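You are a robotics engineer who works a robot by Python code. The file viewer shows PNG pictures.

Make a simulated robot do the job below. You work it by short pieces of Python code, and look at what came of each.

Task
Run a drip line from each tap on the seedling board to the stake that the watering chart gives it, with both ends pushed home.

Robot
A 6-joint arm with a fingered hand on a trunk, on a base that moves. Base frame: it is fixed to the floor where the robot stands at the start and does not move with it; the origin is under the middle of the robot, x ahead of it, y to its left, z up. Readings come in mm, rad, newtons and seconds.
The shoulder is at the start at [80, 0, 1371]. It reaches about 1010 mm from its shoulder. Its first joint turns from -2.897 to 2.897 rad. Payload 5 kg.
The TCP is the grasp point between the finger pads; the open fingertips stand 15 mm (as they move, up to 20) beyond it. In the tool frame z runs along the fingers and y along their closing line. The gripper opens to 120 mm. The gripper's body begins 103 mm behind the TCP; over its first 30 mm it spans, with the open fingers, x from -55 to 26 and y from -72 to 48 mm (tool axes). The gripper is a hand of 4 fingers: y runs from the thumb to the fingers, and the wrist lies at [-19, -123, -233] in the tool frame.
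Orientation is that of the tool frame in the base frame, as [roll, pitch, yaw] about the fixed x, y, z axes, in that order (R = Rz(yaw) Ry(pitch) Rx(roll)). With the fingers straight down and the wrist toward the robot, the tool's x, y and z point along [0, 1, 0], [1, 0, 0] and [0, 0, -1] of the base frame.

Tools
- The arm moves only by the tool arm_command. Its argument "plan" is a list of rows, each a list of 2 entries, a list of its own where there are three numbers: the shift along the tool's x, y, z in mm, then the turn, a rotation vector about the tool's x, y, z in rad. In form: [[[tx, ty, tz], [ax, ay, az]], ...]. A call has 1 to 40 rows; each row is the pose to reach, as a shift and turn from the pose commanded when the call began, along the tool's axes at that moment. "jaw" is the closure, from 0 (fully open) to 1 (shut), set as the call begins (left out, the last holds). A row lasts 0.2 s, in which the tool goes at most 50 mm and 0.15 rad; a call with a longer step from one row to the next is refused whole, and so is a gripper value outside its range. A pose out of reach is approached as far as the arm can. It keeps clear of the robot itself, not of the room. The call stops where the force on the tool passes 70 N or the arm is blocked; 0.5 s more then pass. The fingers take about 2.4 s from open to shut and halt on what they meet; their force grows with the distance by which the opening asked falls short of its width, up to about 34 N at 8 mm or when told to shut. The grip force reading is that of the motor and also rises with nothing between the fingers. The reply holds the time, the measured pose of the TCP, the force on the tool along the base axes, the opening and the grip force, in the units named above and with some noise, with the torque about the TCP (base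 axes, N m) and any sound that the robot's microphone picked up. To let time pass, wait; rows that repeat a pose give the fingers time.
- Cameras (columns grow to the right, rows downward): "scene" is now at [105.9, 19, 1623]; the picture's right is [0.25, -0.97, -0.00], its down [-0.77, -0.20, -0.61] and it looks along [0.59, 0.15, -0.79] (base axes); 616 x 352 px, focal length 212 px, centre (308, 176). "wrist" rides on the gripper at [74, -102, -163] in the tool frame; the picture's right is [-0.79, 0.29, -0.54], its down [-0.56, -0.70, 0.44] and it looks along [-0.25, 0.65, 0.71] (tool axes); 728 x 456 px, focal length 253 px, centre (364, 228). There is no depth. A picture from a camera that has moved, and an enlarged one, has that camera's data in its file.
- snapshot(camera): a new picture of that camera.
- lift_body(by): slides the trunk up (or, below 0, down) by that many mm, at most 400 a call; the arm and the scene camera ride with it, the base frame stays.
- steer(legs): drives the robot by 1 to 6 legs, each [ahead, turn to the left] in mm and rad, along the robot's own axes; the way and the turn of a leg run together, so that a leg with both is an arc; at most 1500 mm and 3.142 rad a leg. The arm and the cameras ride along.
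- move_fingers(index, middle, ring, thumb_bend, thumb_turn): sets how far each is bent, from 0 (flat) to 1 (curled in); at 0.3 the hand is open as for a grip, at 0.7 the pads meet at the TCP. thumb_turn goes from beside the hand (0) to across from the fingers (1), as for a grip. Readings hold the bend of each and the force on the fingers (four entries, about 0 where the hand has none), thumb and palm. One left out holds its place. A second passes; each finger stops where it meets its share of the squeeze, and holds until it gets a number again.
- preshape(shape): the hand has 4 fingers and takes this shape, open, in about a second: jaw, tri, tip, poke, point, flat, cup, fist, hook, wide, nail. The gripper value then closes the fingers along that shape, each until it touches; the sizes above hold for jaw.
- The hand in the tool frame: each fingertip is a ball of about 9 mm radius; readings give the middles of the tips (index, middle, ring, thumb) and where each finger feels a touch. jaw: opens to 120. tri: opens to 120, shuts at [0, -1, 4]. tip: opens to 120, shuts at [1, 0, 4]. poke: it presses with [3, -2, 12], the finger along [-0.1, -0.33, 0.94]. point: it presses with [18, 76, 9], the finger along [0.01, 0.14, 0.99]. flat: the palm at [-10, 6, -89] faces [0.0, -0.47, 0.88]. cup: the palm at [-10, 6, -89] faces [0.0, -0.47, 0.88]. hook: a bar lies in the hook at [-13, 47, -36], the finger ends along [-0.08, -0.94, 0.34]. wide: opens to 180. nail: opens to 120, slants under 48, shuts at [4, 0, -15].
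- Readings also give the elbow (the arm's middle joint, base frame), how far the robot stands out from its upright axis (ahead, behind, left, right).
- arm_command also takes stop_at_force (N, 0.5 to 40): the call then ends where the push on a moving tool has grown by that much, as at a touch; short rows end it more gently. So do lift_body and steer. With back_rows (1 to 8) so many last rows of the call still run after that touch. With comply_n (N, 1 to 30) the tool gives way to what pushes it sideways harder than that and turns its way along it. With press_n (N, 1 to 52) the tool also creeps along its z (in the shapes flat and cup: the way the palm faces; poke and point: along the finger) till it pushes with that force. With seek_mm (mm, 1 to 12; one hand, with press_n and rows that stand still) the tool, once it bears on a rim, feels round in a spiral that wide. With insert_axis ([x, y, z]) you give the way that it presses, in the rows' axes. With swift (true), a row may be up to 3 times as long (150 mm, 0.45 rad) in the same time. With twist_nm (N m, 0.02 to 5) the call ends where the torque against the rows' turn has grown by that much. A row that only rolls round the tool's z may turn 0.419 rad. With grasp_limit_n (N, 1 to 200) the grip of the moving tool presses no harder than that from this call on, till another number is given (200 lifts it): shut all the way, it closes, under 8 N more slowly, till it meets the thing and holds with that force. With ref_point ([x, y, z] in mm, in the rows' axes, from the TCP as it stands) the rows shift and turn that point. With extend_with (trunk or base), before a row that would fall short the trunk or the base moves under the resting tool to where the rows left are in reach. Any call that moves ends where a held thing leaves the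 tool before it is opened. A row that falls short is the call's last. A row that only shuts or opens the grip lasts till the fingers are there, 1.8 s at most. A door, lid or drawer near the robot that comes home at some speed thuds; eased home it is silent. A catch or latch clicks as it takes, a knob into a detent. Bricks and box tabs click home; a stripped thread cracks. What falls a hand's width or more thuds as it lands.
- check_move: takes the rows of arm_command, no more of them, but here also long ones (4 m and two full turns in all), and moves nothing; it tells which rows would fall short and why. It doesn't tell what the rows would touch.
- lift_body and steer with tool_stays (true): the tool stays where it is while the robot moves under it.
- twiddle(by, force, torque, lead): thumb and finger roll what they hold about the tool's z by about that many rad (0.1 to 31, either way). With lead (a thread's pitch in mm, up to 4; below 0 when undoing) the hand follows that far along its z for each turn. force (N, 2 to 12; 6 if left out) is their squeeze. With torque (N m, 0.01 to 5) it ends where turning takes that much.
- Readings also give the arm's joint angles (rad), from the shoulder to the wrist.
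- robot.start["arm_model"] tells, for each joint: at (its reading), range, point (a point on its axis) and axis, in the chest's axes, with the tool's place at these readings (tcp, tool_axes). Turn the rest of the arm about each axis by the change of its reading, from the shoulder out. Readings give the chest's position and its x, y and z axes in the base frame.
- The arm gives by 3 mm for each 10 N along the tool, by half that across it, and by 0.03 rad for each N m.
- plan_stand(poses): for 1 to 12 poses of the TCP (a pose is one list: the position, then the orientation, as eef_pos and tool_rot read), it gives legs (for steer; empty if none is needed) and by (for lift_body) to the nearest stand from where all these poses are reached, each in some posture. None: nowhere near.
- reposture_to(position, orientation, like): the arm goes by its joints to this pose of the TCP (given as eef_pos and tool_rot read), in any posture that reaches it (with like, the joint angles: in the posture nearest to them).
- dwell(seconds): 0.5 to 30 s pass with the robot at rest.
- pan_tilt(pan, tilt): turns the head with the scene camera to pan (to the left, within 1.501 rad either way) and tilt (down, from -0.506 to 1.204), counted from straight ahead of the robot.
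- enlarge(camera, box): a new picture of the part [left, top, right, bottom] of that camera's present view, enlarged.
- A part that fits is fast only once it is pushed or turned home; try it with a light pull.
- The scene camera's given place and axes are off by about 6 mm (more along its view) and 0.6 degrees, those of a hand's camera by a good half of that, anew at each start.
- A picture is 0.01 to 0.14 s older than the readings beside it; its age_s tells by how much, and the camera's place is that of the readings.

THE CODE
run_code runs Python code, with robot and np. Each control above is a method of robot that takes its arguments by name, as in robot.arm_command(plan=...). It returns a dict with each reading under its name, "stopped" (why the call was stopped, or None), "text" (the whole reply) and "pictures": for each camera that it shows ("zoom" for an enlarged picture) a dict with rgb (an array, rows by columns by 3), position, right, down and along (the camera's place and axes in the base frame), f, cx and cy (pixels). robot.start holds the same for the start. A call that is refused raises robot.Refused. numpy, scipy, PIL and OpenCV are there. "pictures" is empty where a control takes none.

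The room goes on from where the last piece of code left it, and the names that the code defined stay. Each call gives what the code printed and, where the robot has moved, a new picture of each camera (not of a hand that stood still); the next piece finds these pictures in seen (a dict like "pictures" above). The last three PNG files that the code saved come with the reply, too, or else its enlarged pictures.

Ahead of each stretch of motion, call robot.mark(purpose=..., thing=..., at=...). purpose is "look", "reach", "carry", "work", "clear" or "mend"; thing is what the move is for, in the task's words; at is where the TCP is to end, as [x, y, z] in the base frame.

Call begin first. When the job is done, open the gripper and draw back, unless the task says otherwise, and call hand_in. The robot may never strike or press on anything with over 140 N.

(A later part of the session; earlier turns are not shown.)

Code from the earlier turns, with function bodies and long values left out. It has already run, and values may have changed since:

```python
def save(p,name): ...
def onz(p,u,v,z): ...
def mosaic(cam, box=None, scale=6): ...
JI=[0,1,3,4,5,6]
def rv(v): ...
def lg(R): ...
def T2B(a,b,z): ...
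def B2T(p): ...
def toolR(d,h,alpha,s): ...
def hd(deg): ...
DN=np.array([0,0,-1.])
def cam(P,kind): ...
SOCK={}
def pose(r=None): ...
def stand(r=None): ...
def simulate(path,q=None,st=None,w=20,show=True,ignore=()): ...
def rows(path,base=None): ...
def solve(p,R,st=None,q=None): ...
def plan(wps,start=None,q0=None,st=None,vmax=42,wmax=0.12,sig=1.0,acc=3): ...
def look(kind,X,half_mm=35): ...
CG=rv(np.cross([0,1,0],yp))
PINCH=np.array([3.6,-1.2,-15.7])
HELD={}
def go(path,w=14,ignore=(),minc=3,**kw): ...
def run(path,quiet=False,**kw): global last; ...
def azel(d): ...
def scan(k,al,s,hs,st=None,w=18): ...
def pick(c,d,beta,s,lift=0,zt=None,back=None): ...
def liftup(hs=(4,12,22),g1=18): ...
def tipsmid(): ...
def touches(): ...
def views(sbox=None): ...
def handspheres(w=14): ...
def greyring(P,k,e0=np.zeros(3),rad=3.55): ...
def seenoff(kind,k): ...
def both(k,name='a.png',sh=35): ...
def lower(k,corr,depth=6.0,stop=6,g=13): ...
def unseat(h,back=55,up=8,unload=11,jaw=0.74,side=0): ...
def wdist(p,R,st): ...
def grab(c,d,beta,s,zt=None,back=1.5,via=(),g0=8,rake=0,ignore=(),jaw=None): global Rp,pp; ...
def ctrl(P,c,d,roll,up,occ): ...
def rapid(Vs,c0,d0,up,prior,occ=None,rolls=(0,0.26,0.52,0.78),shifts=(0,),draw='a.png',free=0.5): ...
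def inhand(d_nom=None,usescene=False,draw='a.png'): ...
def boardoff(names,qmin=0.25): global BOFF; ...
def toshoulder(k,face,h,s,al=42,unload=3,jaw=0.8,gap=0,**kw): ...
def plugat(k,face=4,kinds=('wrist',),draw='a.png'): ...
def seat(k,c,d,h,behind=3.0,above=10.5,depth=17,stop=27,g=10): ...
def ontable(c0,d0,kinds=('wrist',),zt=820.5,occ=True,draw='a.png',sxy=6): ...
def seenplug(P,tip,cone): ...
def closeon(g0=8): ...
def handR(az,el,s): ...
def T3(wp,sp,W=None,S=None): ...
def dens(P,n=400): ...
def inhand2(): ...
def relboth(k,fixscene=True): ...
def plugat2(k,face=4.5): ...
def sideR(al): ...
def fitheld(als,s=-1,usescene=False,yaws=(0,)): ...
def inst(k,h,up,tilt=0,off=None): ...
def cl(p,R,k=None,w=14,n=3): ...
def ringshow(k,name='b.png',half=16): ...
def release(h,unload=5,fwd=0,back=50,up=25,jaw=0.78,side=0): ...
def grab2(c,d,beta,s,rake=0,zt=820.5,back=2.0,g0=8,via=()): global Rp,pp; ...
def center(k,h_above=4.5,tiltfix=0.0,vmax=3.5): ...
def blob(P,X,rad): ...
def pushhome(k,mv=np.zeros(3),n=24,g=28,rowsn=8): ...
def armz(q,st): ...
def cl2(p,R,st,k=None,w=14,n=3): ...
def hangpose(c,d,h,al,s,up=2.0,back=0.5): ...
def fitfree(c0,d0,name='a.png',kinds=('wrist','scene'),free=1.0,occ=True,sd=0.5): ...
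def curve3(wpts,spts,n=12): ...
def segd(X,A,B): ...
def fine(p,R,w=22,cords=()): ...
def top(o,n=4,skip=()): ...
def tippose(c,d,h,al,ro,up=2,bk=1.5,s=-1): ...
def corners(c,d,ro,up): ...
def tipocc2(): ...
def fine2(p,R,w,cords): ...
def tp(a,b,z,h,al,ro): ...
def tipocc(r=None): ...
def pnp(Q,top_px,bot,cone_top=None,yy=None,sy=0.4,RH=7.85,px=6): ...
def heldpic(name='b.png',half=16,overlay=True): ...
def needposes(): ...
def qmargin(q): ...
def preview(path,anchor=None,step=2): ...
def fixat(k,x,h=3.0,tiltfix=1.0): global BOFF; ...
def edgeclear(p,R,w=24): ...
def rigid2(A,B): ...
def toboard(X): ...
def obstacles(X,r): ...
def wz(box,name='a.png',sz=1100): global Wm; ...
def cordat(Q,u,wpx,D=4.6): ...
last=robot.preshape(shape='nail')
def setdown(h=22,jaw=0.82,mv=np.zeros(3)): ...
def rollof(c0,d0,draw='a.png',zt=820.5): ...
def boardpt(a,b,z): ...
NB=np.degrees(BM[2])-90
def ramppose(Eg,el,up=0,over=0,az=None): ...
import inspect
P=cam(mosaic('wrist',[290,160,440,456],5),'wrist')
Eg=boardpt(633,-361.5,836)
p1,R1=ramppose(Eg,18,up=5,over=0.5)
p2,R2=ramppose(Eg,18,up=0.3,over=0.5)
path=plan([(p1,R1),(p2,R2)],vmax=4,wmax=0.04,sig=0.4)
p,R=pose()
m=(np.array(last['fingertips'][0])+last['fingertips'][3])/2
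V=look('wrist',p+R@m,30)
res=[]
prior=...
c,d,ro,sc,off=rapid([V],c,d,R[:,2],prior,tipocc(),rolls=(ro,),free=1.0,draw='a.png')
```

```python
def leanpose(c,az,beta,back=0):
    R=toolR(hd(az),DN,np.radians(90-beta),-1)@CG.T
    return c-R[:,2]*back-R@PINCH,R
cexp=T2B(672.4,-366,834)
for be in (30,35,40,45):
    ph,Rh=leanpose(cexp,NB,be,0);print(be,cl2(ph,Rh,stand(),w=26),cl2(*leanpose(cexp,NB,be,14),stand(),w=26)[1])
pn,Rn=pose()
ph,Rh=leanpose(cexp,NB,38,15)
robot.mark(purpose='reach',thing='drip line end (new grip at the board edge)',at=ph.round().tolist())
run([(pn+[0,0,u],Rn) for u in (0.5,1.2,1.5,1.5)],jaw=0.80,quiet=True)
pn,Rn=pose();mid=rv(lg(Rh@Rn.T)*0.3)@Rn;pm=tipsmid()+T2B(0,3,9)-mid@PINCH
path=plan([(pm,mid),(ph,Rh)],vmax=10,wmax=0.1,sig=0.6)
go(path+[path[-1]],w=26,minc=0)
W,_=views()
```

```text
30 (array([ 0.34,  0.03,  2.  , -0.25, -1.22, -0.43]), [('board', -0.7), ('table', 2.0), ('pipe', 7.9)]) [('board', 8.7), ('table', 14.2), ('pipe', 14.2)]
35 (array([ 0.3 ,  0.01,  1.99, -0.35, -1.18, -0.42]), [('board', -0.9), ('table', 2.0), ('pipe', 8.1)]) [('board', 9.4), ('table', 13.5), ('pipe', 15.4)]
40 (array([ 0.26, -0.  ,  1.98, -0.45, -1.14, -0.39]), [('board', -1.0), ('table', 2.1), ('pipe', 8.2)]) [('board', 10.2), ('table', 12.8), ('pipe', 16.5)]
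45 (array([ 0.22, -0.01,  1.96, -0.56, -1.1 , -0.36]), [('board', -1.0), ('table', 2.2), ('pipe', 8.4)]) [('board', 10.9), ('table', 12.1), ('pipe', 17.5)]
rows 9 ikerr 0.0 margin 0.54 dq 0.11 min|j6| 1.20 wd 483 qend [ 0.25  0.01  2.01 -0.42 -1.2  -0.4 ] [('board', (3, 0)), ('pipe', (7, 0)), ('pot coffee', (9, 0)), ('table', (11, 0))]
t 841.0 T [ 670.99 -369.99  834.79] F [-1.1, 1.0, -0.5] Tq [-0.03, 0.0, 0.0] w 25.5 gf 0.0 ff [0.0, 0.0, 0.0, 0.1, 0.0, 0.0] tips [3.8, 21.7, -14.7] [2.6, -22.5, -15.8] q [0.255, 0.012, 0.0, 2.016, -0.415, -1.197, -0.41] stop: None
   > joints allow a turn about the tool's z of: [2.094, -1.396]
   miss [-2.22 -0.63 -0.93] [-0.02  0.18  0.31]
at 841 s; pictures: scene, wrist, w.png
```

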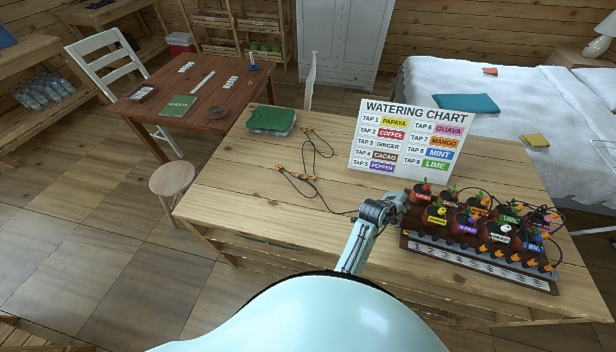

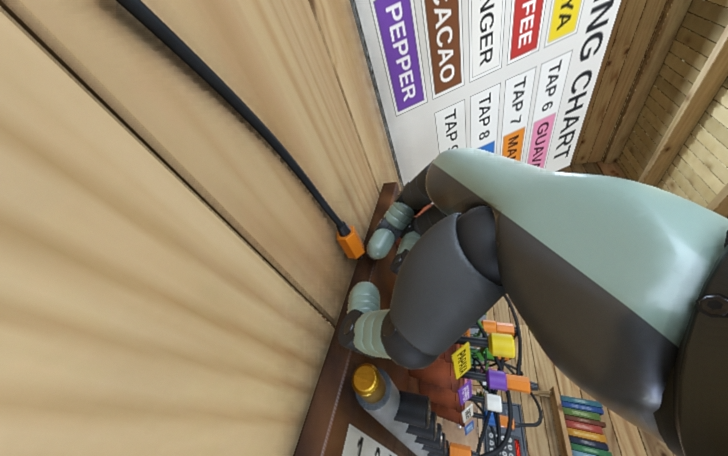

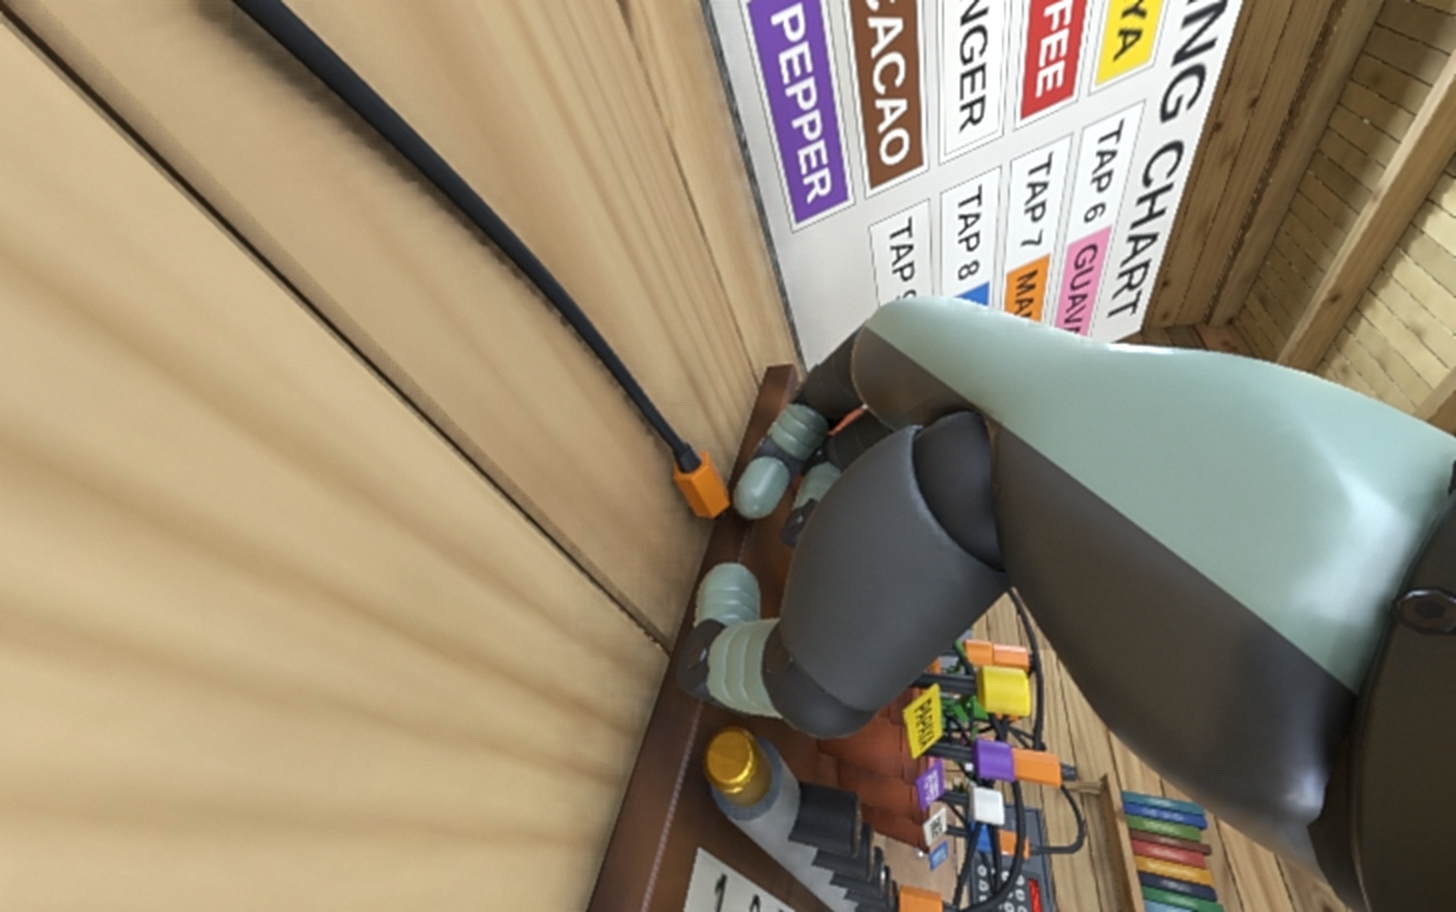

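```python
Wp=cam(robot.snapshot(camera='wrist')['pictures']['wrist'],'wrist')
c0=onz(Wp,351,243,827.5);print(B2T(c0))
c,d=ontable(c0,hd(-105))
print('tip board',B2T(toboard((c+20*d)[None])[0]))
c,d,r=rollof(c,d,draw='b.png')
Sm=cam(mosaic('scene',[260,140,440,250],6),'scene');save(Sm,'s.png')
```

```text
[ 690.23 -348.64  827.5 ]
plug [ 687.91 -344.72  829.5 ] [-94.7   3.8] score 0.82 [0. 0.]
tip board [ 647.06 -343.7   830.81]
plug [ 687.58 -344.27  829.74] (np.float64(-93.5), np.float64(2.9)) score 0.80 rel tips (tool) [21.62 14.42  3.02] roll (+: top toward index; 30 = flats) 23
at 841 s; pictures: a.png, b.png, s.png
```

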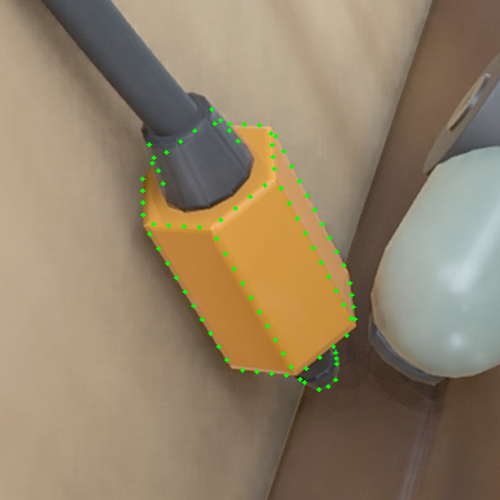

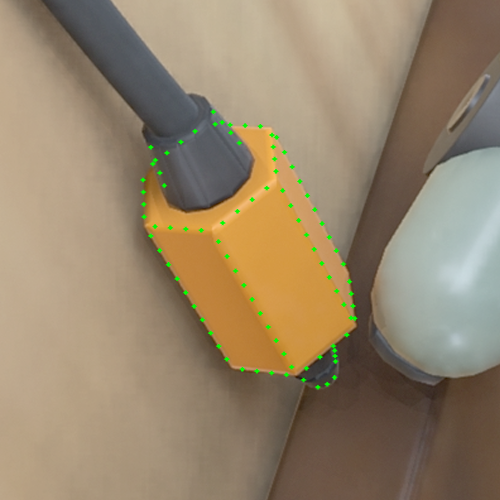

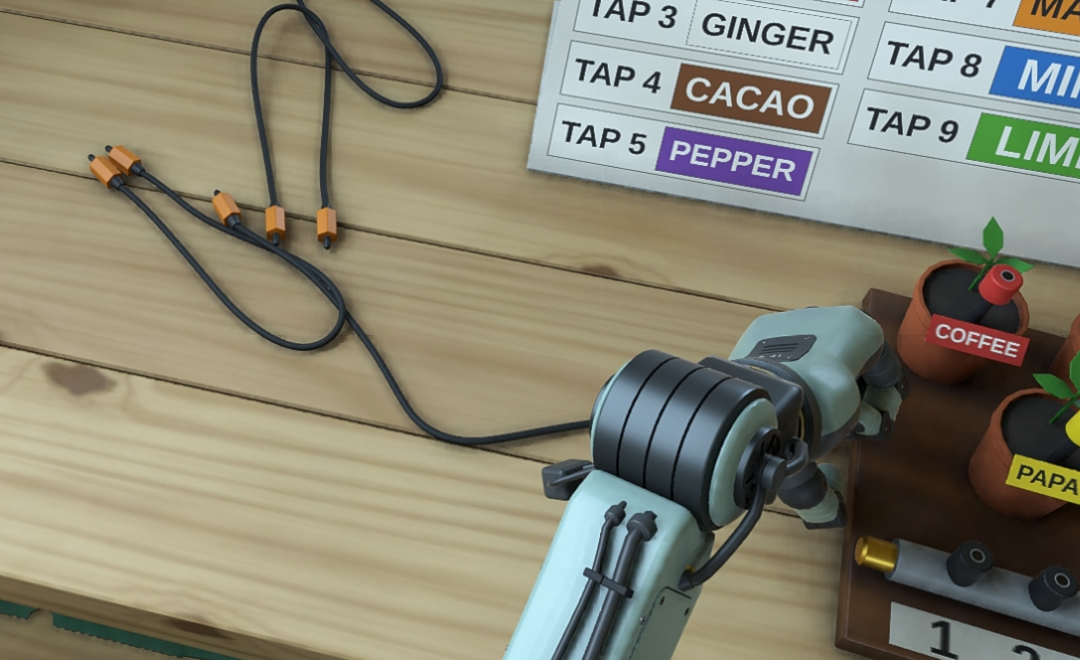

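```python
import dis,io
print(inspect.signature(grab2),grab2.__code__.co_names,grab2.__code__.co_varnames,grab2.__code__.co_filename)
b=io.StringIO();dis.dis(grab2,file=b);t=b.getvalue()
import re
out=[]
for l in t.split('\n'):
    m=re.search(r'([A-Z_]{4,})\s*\d*\s*(\((.*)\))?$',l)
    if m: out.append(m.group(3) if m.group(3) else m.group(1).lower()[:6])
print(' | '.join(out))
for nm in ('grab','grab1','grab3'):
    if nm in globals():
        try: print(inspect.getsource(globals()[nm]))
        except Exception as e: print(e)
```

```text
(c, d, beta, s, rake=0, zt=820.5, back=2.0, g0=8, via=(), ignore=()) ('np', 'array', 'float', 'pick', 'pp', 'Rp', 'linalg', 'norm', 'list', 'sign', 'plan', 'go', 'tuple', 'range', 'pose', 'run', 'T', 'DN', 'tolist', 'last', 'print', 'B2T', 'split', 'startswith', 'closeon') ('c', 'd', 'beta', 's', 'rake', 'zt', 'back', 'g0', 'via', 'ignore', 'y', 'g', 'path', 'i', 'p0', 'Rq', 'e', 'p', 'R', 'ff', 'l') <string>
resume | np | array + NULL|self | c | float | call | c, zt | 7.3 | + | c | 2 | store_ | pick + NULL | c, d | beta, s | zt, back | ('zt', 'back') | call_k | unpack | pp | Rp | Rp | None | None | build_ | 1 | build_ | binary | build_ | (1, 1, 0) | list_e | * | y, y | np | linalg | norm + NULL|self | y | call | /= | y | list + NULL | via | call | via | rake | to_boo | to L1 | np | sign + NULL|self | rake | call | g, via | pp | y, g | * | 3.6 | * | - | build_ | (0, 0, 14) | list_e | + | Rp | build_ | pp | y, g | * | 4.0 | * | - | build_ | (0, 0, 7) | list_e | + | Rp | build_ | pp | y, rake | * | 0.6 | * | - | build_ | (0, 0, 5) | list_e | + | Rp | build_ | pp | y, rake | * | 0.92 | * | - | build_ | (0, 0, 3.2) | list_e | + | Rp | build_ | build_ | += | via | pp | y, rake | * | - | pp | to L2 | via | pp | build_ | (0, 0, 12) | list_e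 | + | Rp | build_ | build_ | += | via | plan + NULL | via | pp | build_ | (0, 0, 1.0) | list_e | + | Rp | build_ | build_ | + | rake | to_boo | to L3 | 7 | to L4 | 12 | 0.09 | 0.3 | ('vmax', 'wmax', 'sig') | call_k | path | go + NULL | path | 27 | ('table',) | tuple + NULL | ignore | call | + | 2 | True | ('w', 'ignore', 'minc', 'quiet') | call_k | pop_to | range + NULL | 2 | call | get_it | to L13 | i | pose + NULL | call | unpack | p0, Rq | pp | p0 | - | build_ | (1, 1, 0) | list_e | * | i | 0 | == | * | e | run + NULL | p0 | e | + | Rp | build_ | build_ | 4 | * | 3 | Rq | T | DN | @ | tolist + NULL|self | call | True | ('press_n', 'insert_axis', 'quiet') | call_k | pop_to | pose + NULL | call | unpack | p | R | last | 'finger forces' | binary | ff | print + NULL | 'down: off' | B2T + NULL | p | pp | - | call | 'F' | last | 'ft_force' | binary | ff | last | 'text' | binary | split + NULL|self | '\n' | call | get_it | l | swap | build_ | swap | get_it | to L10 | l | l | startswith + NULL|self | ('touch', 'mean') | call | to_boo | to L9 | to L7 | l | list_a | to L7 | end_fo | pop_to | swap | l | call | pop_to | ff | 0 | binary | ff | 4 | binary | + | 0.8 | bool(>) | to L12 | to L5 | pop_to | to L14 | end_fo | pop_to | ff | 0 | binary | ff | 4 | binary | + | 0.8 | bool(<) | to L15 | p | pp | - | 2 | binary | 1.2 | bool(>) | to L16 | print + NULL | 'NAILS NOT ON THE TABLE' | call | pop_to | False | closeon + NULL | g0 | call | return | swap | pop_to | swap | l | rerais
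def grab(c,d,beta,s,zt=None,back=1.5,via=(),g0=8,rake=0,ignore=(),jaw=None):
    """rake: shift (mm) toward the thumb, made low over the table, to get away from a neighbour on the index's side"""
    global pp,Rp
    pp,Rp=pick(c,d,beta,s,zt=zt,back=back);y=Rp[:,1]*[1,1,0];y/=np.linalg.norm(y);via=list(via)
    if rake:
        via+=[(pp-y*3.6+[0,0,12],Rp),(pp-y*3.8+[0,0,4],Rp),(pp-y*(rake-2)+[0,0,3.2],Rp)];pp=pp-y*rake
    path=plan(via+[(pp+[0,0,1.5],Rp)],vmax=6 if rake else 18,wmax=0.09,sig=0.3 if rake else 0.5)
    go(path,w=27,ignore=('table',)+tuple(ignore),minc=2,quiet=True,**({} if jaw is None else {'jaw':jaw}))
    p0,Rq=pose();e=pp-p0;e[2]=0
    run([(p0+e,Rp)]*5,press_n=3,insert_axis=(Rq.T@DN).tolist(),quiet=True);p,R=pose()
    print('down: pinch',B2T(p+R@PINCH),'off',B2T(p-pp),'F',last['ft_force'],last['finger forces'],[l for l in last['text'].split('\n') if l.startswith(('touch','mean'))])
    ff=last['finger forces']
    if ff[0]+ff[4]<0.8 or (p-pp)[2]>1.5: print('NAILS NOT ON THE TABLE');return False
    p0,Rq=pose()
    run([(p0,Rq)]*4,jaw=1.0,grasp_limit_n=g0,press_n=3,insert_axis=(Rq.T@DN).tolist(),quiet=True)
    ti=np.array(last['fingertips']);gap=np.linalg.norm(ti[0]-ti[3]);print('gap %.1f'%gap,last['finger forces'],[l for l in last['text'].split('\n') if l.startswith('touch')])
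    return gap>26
at 841 s; pictures: none, as the robot has not moved
```

```python
cV,dV=c.copy(),d.copy()
for be in (20,25,30,35,40):
    pp_,Rp_=pick(cV,dV,be,-1,zt=820.5);print(be,cl2(pp_,Rp_,stand(),k='table',w=26))
for al in (55,62,70):
    print('alpha',al);scan('t4',al,-1,(-25,-35,-43,-52,-60))
```

```text
20 (array([ 0.37,  0.08,  1.98, -0.08, -1.3 , -0.42]), [('board', 21.4), ('pot coffee', 25.0), ('pipe', 34.5)])
25 (array([ 0.33,  0.06,  1.98, -0.17, -1.26, -0.41]), [('board', 23.4), ('pot coffee', 28.3), ('pipe', 34.8)])
30 (array([ 0.28,  0.04,  1.98, -0.27, -1.22, -0.4 ]), [('board', 24.2), ('pot coffee', 31.9), ('pipe', 35.0)])
35 (array([ 0.24,  0.03,  1.97, -0.37, -1.18, -0.39]), [('board', 23.9), ('pot coffee', 34.6), ('pipe', 35.2)])
40 (array([ 0.2 ,  0.02,  1.96, -0.48, -1.15, -0.36]), [('board', 23.7), ('pipe', 35.3), ('pot coffee', 37.0)])
alpha 55
  h -25 [-0.04  2.   -0.5  -0.97  1.69] [('t3', 4), ('t5', 11), ('pipe', 21)]
  h -35 [-0.    1.95 -0.73 -1.11  1.94] [('t3', 5), ('t5', 16), ('pot pepper', 19)]
  h -43 [ 0.05  1.9  -0.86 -1.25  2.09] [('t3', 7), ('pot pepper', 14), ('t5', 18)]
  h -52 [ 0.11  1.82 -0.97 -1.4   2.23] [('pot pepper', 8), ('t3', 12), ('pipe', 18)]
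  h -60 [ 0.18  1.73 -1.04 -1.53  2.33] [('pot pepper', 3), ('t3', 7), ('pipe', 14)]
alpha 62
  h -25 [-0.08  1.96 -0.54 -0.81  1.82] [('t3', 3), ('t5', 12), ('pipe', 21)]
  h -35 [-0.04  1.93 -0.8  -0.97  2.09] [('t3', 4), ('t5', 16), ('t2', 19)]
  h -43 [ 0.    1.87 -0.95 -1.13  2.25] [('t3', 6), ('pot pepper', 14), ('pipe', 17)]
  h -52 [ 0.07  1.79 -1.06 -1.3   2.38] [('pot pepper', 8), ('t3', 11), ('pipe', 13)]
  h -60 [ 0.14  1.71 -1.13 -1.44  2.47] [('pot pepper', 3), ('t3', 6), ('pipe', 9)]
alpha 70
  h -25 [-0.11  1.91 -0.64 -0.62  2.01] [('t3', 2), ('t5', 12), ('t2', 19)]
  h -35 [-0.08  1.87 -0.94 -0.83  2.31] [('t3', 2), ('t2', 15), ('pipe', 16)]
  h -43 [-0.03  1.82 -1.08 -1.01  2.46] [('t3', 5), ('pipe', 12), ('t2', 14)]
  h -52 [ 0.04  1.74 -1.18 -1.2   2.57] [('t3', 8), ('pipe', 8), ('pot pepper', 8)]
  h -60 [ 0.11  1.66 -1.24 -1.37  2.65] [('t1', -2), ('pipe', 3), ('pot pepper', 4)]
at 841 s; pictures: none, as the robot has not moved
```

```python
pp_,Rp_=pick(cV,dV,28,-1,zt=820.5)
robot.mark(purpose='mend',thing='drip line end (grip it again on the table)',at=pp_.round().tolist())
pn,Rn=pose();mid=rv(lg(Rp_@Rn.T)*0.5)@Rn
pm=(tipsmid()+pp_+Rp_@PINCH)/2;pm[2]=851;pm=pm-mid@PINCH
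path=plan([(pm,mid),(pp_+[0,0,14],Rp_),(pp_+[0,0,4],Rp_)],vmax=9,wmax=0.07,sig=0.4)
go(path+[path[-1]],w=27,ignore=('table',),minc=2,jaw=0.80)
c,d,r=rollof(cV,dV,draw='b.png')
p,R=pose();print('tips mid',B2T(tipsmid()),'plug rel PINCH',R.T@(c-p)-PINCH,'d',R.T@d)
```

```text
rows 7 ikerr 0.0 margin 0.54 dq 0.06 min|j6| 1.21 wd 475 qend [ 0.3   0.05  1.99 -0.23 -1.25 -0.41] [('board', (12, 0)), ('pipe', (17, 0)), ('pot coffee', (26, 2)), ('pot papaya', (51, 0))]
t 842.6 T [ 689.03 -353.04  825.25] F [-0.9, 0.8, -0.4] Tq [0.0, 0.01, -0.03] w 25.5 gf 0.1 ff [0.1, 0.0, 0.0, 0.0, 0.0, 0.0] tips [3.8, 21.7, -14.7] [2.6, -22.5, -15.8] q [0.295, 0.059, 0.0, 1.988, -0.234, -1.258, -0.412] stop: None
   > joints allow a turn about the tool's z of: [2.094, -1.396]
   miss [ 0.38 -0.12  0.66] [0.09 0.12 0.05]
plug [ 688.31 -345.54  830.32] (np.float64(-93.2), np.float64(2.3)) score 0.76 rel tips (tool) [ 0.97 -0.65  7.25] roll (+: top toward index; 30 = flats) 25
tips mid [ 688.86 -343.04  837.21] plug rel PINCH [0.57 0.15 7.7 ] d [-0.9   0.02  0.43]
at 843 s; pictures: scene, wrist, b.png
```

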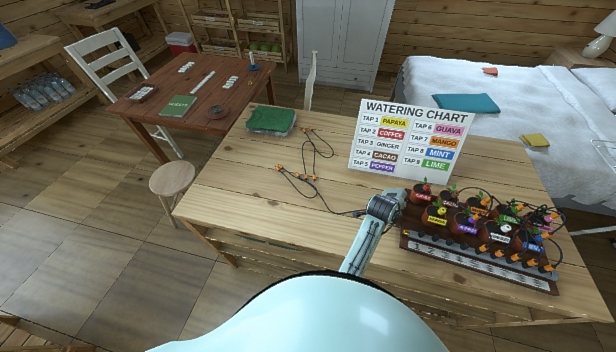

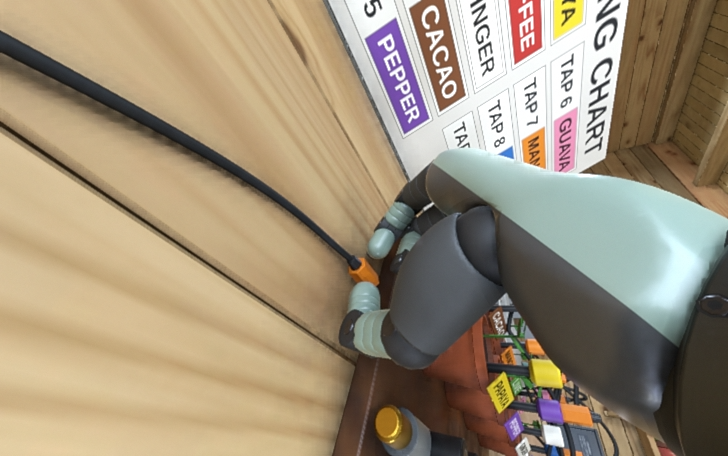

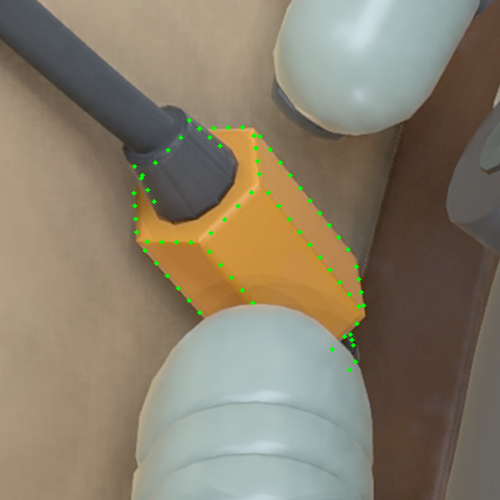

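```python
p0,Rq=pose()
run([(p0-[0,0,z_],Rq) for z_ in (2,3.8,4.4,4.4,4.4)],press_n=2,insert_axis=(Rq.T@DN).tolist(),quiet=True)
print(B2T(tipsmid()),last['finger forces'],last['ft_force'])
ok=closeon(6);touches();print(B2T(tipsmid()),last['fingertips'])
V,Q=heldpic(overlay=False)
```

```text
[ 690.49 -341.35  830.18] [0.5, 0.0, 0.0, 0.1, 1.8, 0.0] [0.1, -0.2, 2.3]
gap 29.3 [4.7, 0.1, 0.0, 0.1, 2.6, 0.0] ['touch: [[6.8, 6.0, -12.3], -, -, [3.8, -8.8, -15.0]]']
   touch offsets [ 2.3 -6.6  4.3] [0.6 7.9 1.7]
[ 688.62 -340.24  829.98] [[4.5, 12.6, -16.6], [-10.9, -3.9, -58.9], [-33.0, -8.2, -68.0], [3.2, -16.7, -16.7]]
at 845 s; pictures: scene, wrist, b.png
```

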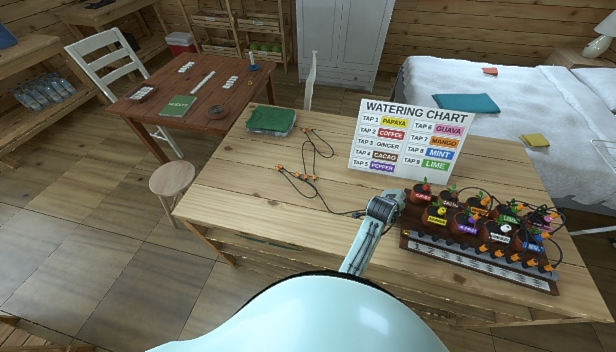

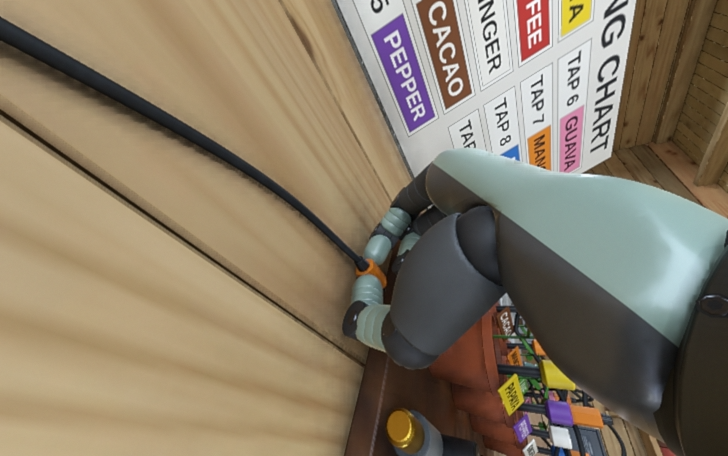

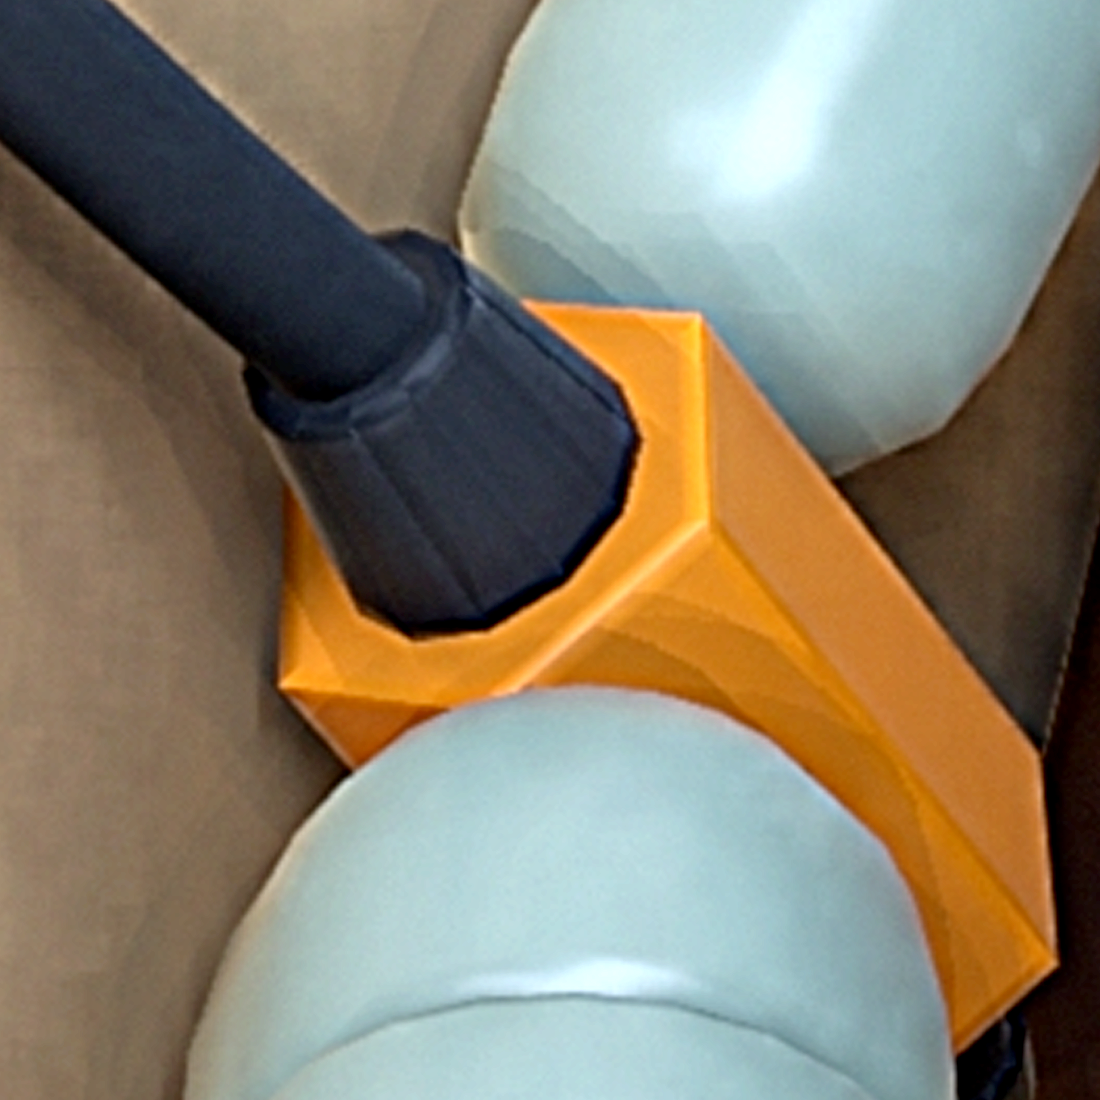

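```python
liftup(hs=(3,10,20),g1=22);touches();fitheld([58,66,75])
```

```text
t 846.4 T [ 689.95 -351.86  835.9 ] F [0.7, 0.1, -0.2] Tq [0.0, 0.03, 0.01] w 7.9 gf 10.1 ff [8.5, 0.1, 0.0, 0.0, 8.5, 0.0] tips [5.2, 11.7, -14.6] [3.6, -15.5, -16.9] q [0.295, 0.07, 0.0, 2.011, -0.232, -1.29, -0.419] stop: None
   > touch: [[4.6, 4.9, -14.1], -, -, [3.8, -8.7, -14.5]]
   > joints allow a turn about the tool's z of: [2.094, -1.396]
   miss [-0.47 -0.27 -1.26] [-0.1   0.14  0.07]
   touch offsets [-0.6 -6.8  0.5] [0.2 6.8 2.4]
[np.float64(0.41), np.float64(0.48), np.float64(0.78)] held c [  0.24  -1.65 -12.18] rel. tips [-4.16  0.25  3.57] alpha -68.0 yaw 2.6 roll 12 score 0.76 off [0. 0.] tip [-18.28  -0.76  -4.68]
at 846 s; pictures: scene, wrist, a.png
```

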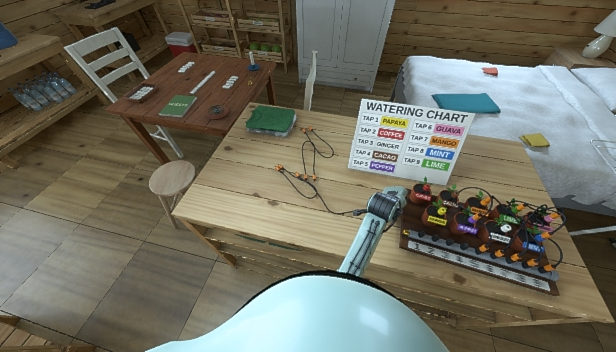

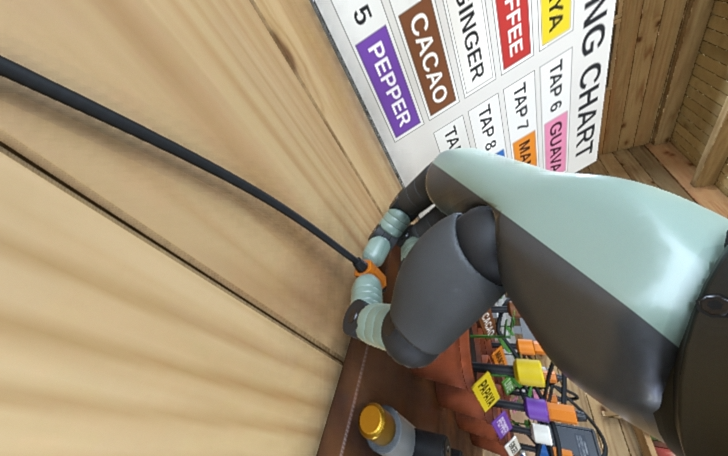

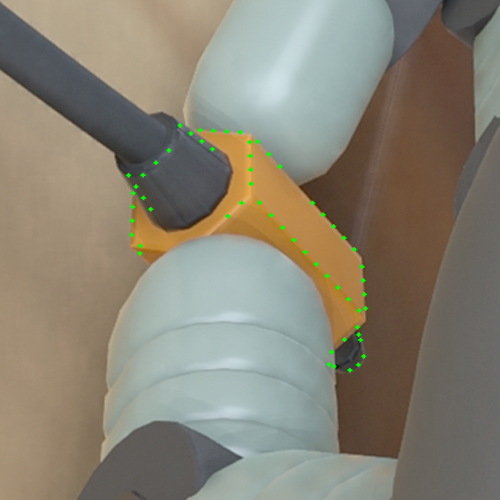

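```python
k='t4';H=-43;BOFF=T2B(-0.8,-2.4,0)
pe,Re=inst(k,H,9+16)
path=plan([(T2B(655,-352,885),None),(T2B(600,-400,930),None),(T2B(578,-490,935),None),(pe,Re,'j')],vmax=26,wmax=0.1,sig=1.0)
preview(path,step=2);simulate(path,w=14);print(robot.check_move(plan=rows(path))['text'][:200])
```

```text
[ 688. -352.  839.] wrist [ 561. -250. 1047.] low 839  barb [-93.   5.] [ 0.3   0.06  2.03 -0.23 -1.28 -0.39]
[ 677. -352.  855.] wrist [ 543. -244. 1055.] low 855  barb [-101.    2.] [ 0.3   0.02  2.09 -0.28 -1.27 -0.23]
[ 663. -352.  873.] wrist [ 521. -237. 1063.] low 870  barb [-109.   -3.] [ 0.3  -0.02  2.17 -0.33 -1.26 -0.04]
[ 650. -358.  889.] wrist [ 501. -233. 1069.] low 883  barb [-116.  -10.] [ 0.3  -0.06  2.23 -0.38 -1.25  0.16]
[ 635. -369.  901.] wrist [ 485. -234. 1072.] low 894  barb [-124.  -16.] [ 0.33 -0.1   2.28 -0.43 -1.23  0.35]
[ 621. -382.  913.] wrist [ 470. -236. 1073.] low 905  barb [-131.  -23.] [ 0.35 -0.13  2.31 -0.48 -1.22  0.54]
[ 606. -396.  925.] wrist [ 456. -238. 1074.] low 915  barb [-137.  -31.] [ 0.37 -0.16  2.34 -0.54 -1.21  0.74]
[ 597. -415.  930.] wrist [ 451. -244. 1070.] low 921  barb [-144.  -39.] [ 0.4  -0.17  2.34 -0.59 -1.19  0.94]
[ 591. -438.  932.] wrist [ 453. -254. 1062.] low 923  barb [-150.  -46.] [ 0.43 -0.16  2.31 -0.65 -1.18  1.14]
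[ 585. -462.  933.] wrist [ 456. -265. 1053.] low 926  barb [-157.  -55.] [ 0.46 -0.15  2.27 -0.7  -1.16  1.36]
[ 581. -488.  934.] wrist [ 463. -278. 1042.] low 927  barb [-162.  -63.] [ 0.49 -0.14  2.22 -0.76 -1.15  1.58]
[ 584. -515.  928.] wrist [ 478. -293. 1026.] low 916  barb [-168.  -72.] [ 0.51 -0.1   2.14 -0.83 -1.13  1.82]
[ 590. -543.  921.] wrist [ 498. -311. 1008.] low 901  barb [-174.  -81.] [ 0.52 -0.05  2.03 -0.9  -1.12  2.07]
[ 595. -567.  915.] wrist [ 516. -328.  991.] low 887  barb [-177.  -88.] [ 0.54 -0.01  1.93 -0.95 -1.1   2.29]
[ 597. -572.  913.] wrist [ 519. -331.  988.] low 884  barb [-42. -90.] [ 0.54  0.    1.91 -0.97 -1.1   2.33]
rows 28 ikerr 0.0 margin 0.22 dq 0.13 min|j6| 1.10 wd 498 qend [ 0.54  0.    1.91 -0.97 -1.1   2.33] [('table', (19, 0)), ('t5', (21, 27)), ('t3', (22, 27)), ('t4', (26, 27))]
every row is in reach
fingertips at the last pose, as now bent (base frame): [[746.0, -328.0, 924.0], [699.0, -292.0, 931.0], [686.0, -283.0, 913.0], [754.0, -301.0, 924.0]]
at 846 s; pictures: scene, wrist
```

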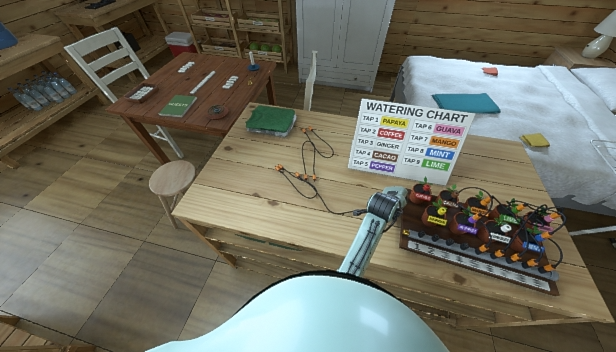

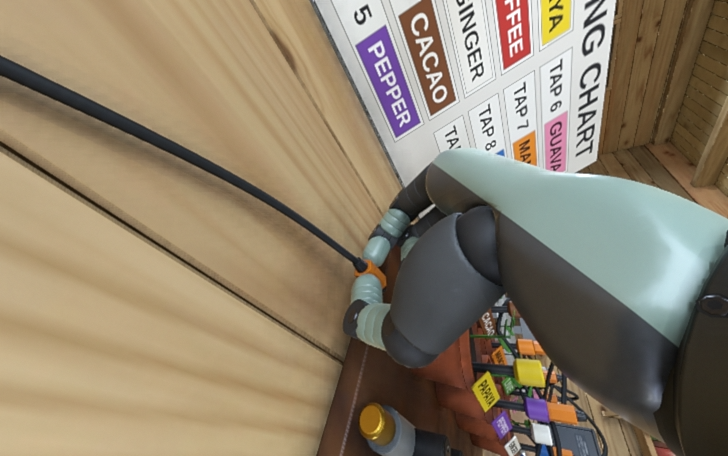

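```python
p1,R1=inst(k,-52,9+45);p1=p1+T2B(0,150,0)
q1=solve(p1,R1);print(B2T(p1),q1[JI])
path=plan([(T2B(665,-345,880),None),(T2B(615,-360,925),None),(p1,R1,'j')],vmax=26,wmax=0.12,sig=1.0)
preview(path,step=4)
robot.mark(purpose='carry',thing='drip line end to tap 4',at=pe.round().tolist())
go(path,w=14,grasp_limit_n=32);touches()
W,Sm=views([260,130,560,290])
```

```text
[ 595.1  -423.23  942.43] [ 0.09 -0.02  2.02 -1.24 -1.64  2.51]
[ 689. -351.  838.] wrist [ 564. -249. 1047.] low 839  barb [-94.   5.] [ 0.29  0.06  2.02 -0.24 -1.29 -0.38]
[ 674. -347.  864.] wrist [ 548. -229. 1064.] low 864  barb [-114.   -6.] [ 0.25  0.04  2.11 -0.4  -1.35  0.09]
[ 655. -348.  889.] wrist [ 529. -209. 1074.] low 885  barb [-135.  -20.] [ 0.21 -0.01  2.19 -0.57 -1.41  0.59]
[ 632. -355.  910.] wrist [ 509. -189. 1075.] low 906  barb [-153.  -38.] [ 0.16 -0.06  2.25 -0.75 -1.47  1.09]
[ 612. -370.  927.] wrist [ 504. -173. 1066.] low 924  barb [-170.  -56.] [ 0.11 -0.09  2.25 -0.93 -1.53  1.6 ]
[ 602. -400.  936.] wrist [ 528. -170. 1042.] low 922  barb [172. -75.] [ 0.09 -0.06  2.14 -1.1  -1.59  2.12]
[ 595. -423.  942.] wrist [ 557. -173. 1017.] low 913  barb [-13. -90.] [ 0.09 -0.02  2.02 -1.24 -1.64  2.51]
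[ 595. -423.  942.] wrist [ 557. -173. 1017.] low 913  barb [-13. -90.] [ 0.09 -0.02  2.02 -1.24 -1.64  2.51]
rows 25 ikerr 0.0 margin 0.30 dq 0.13 min|j6| 1.29 wd 467 qend [ 0.09 -0.02  2.02 -1.24 -1.64  2.51] [('table', (19, 0)), ('pot coffee', (27, 0)), ('board', (28, 0)), ('pipe', (40, 0))]
t 851.8 T [ 596.38 -424.62  945.68] F [0.5, -0.1, 0.1] Tq [0.02, 0.03, 0.0] w 5.8 gf 14.7 ff [12.1, 0.1, 0.1, 0.0, 12.8, 0.0] tips [6.1, 10.5, -14.4] [4.0, -15.3, -16.2] q [0.096, -0.012, 0.0, 2.018, -1.239, -1.644, 2.508] stop: None
   > touch: [[2.8, 4.5, -8.4], -, -, [2.7, -9.2, -10.7]]
   > joints allow a turn about the tool's z of: [0.873, -1.222]
   miss [ 1.29 -1.39  3.25] [-0.1  -0.13 -0.46]
   touch offsets [-3.3 -6.   6. ] [-1.3  6.1  5.5]
at 852 s; pictures: scene, wrist, w.png, s.png
```

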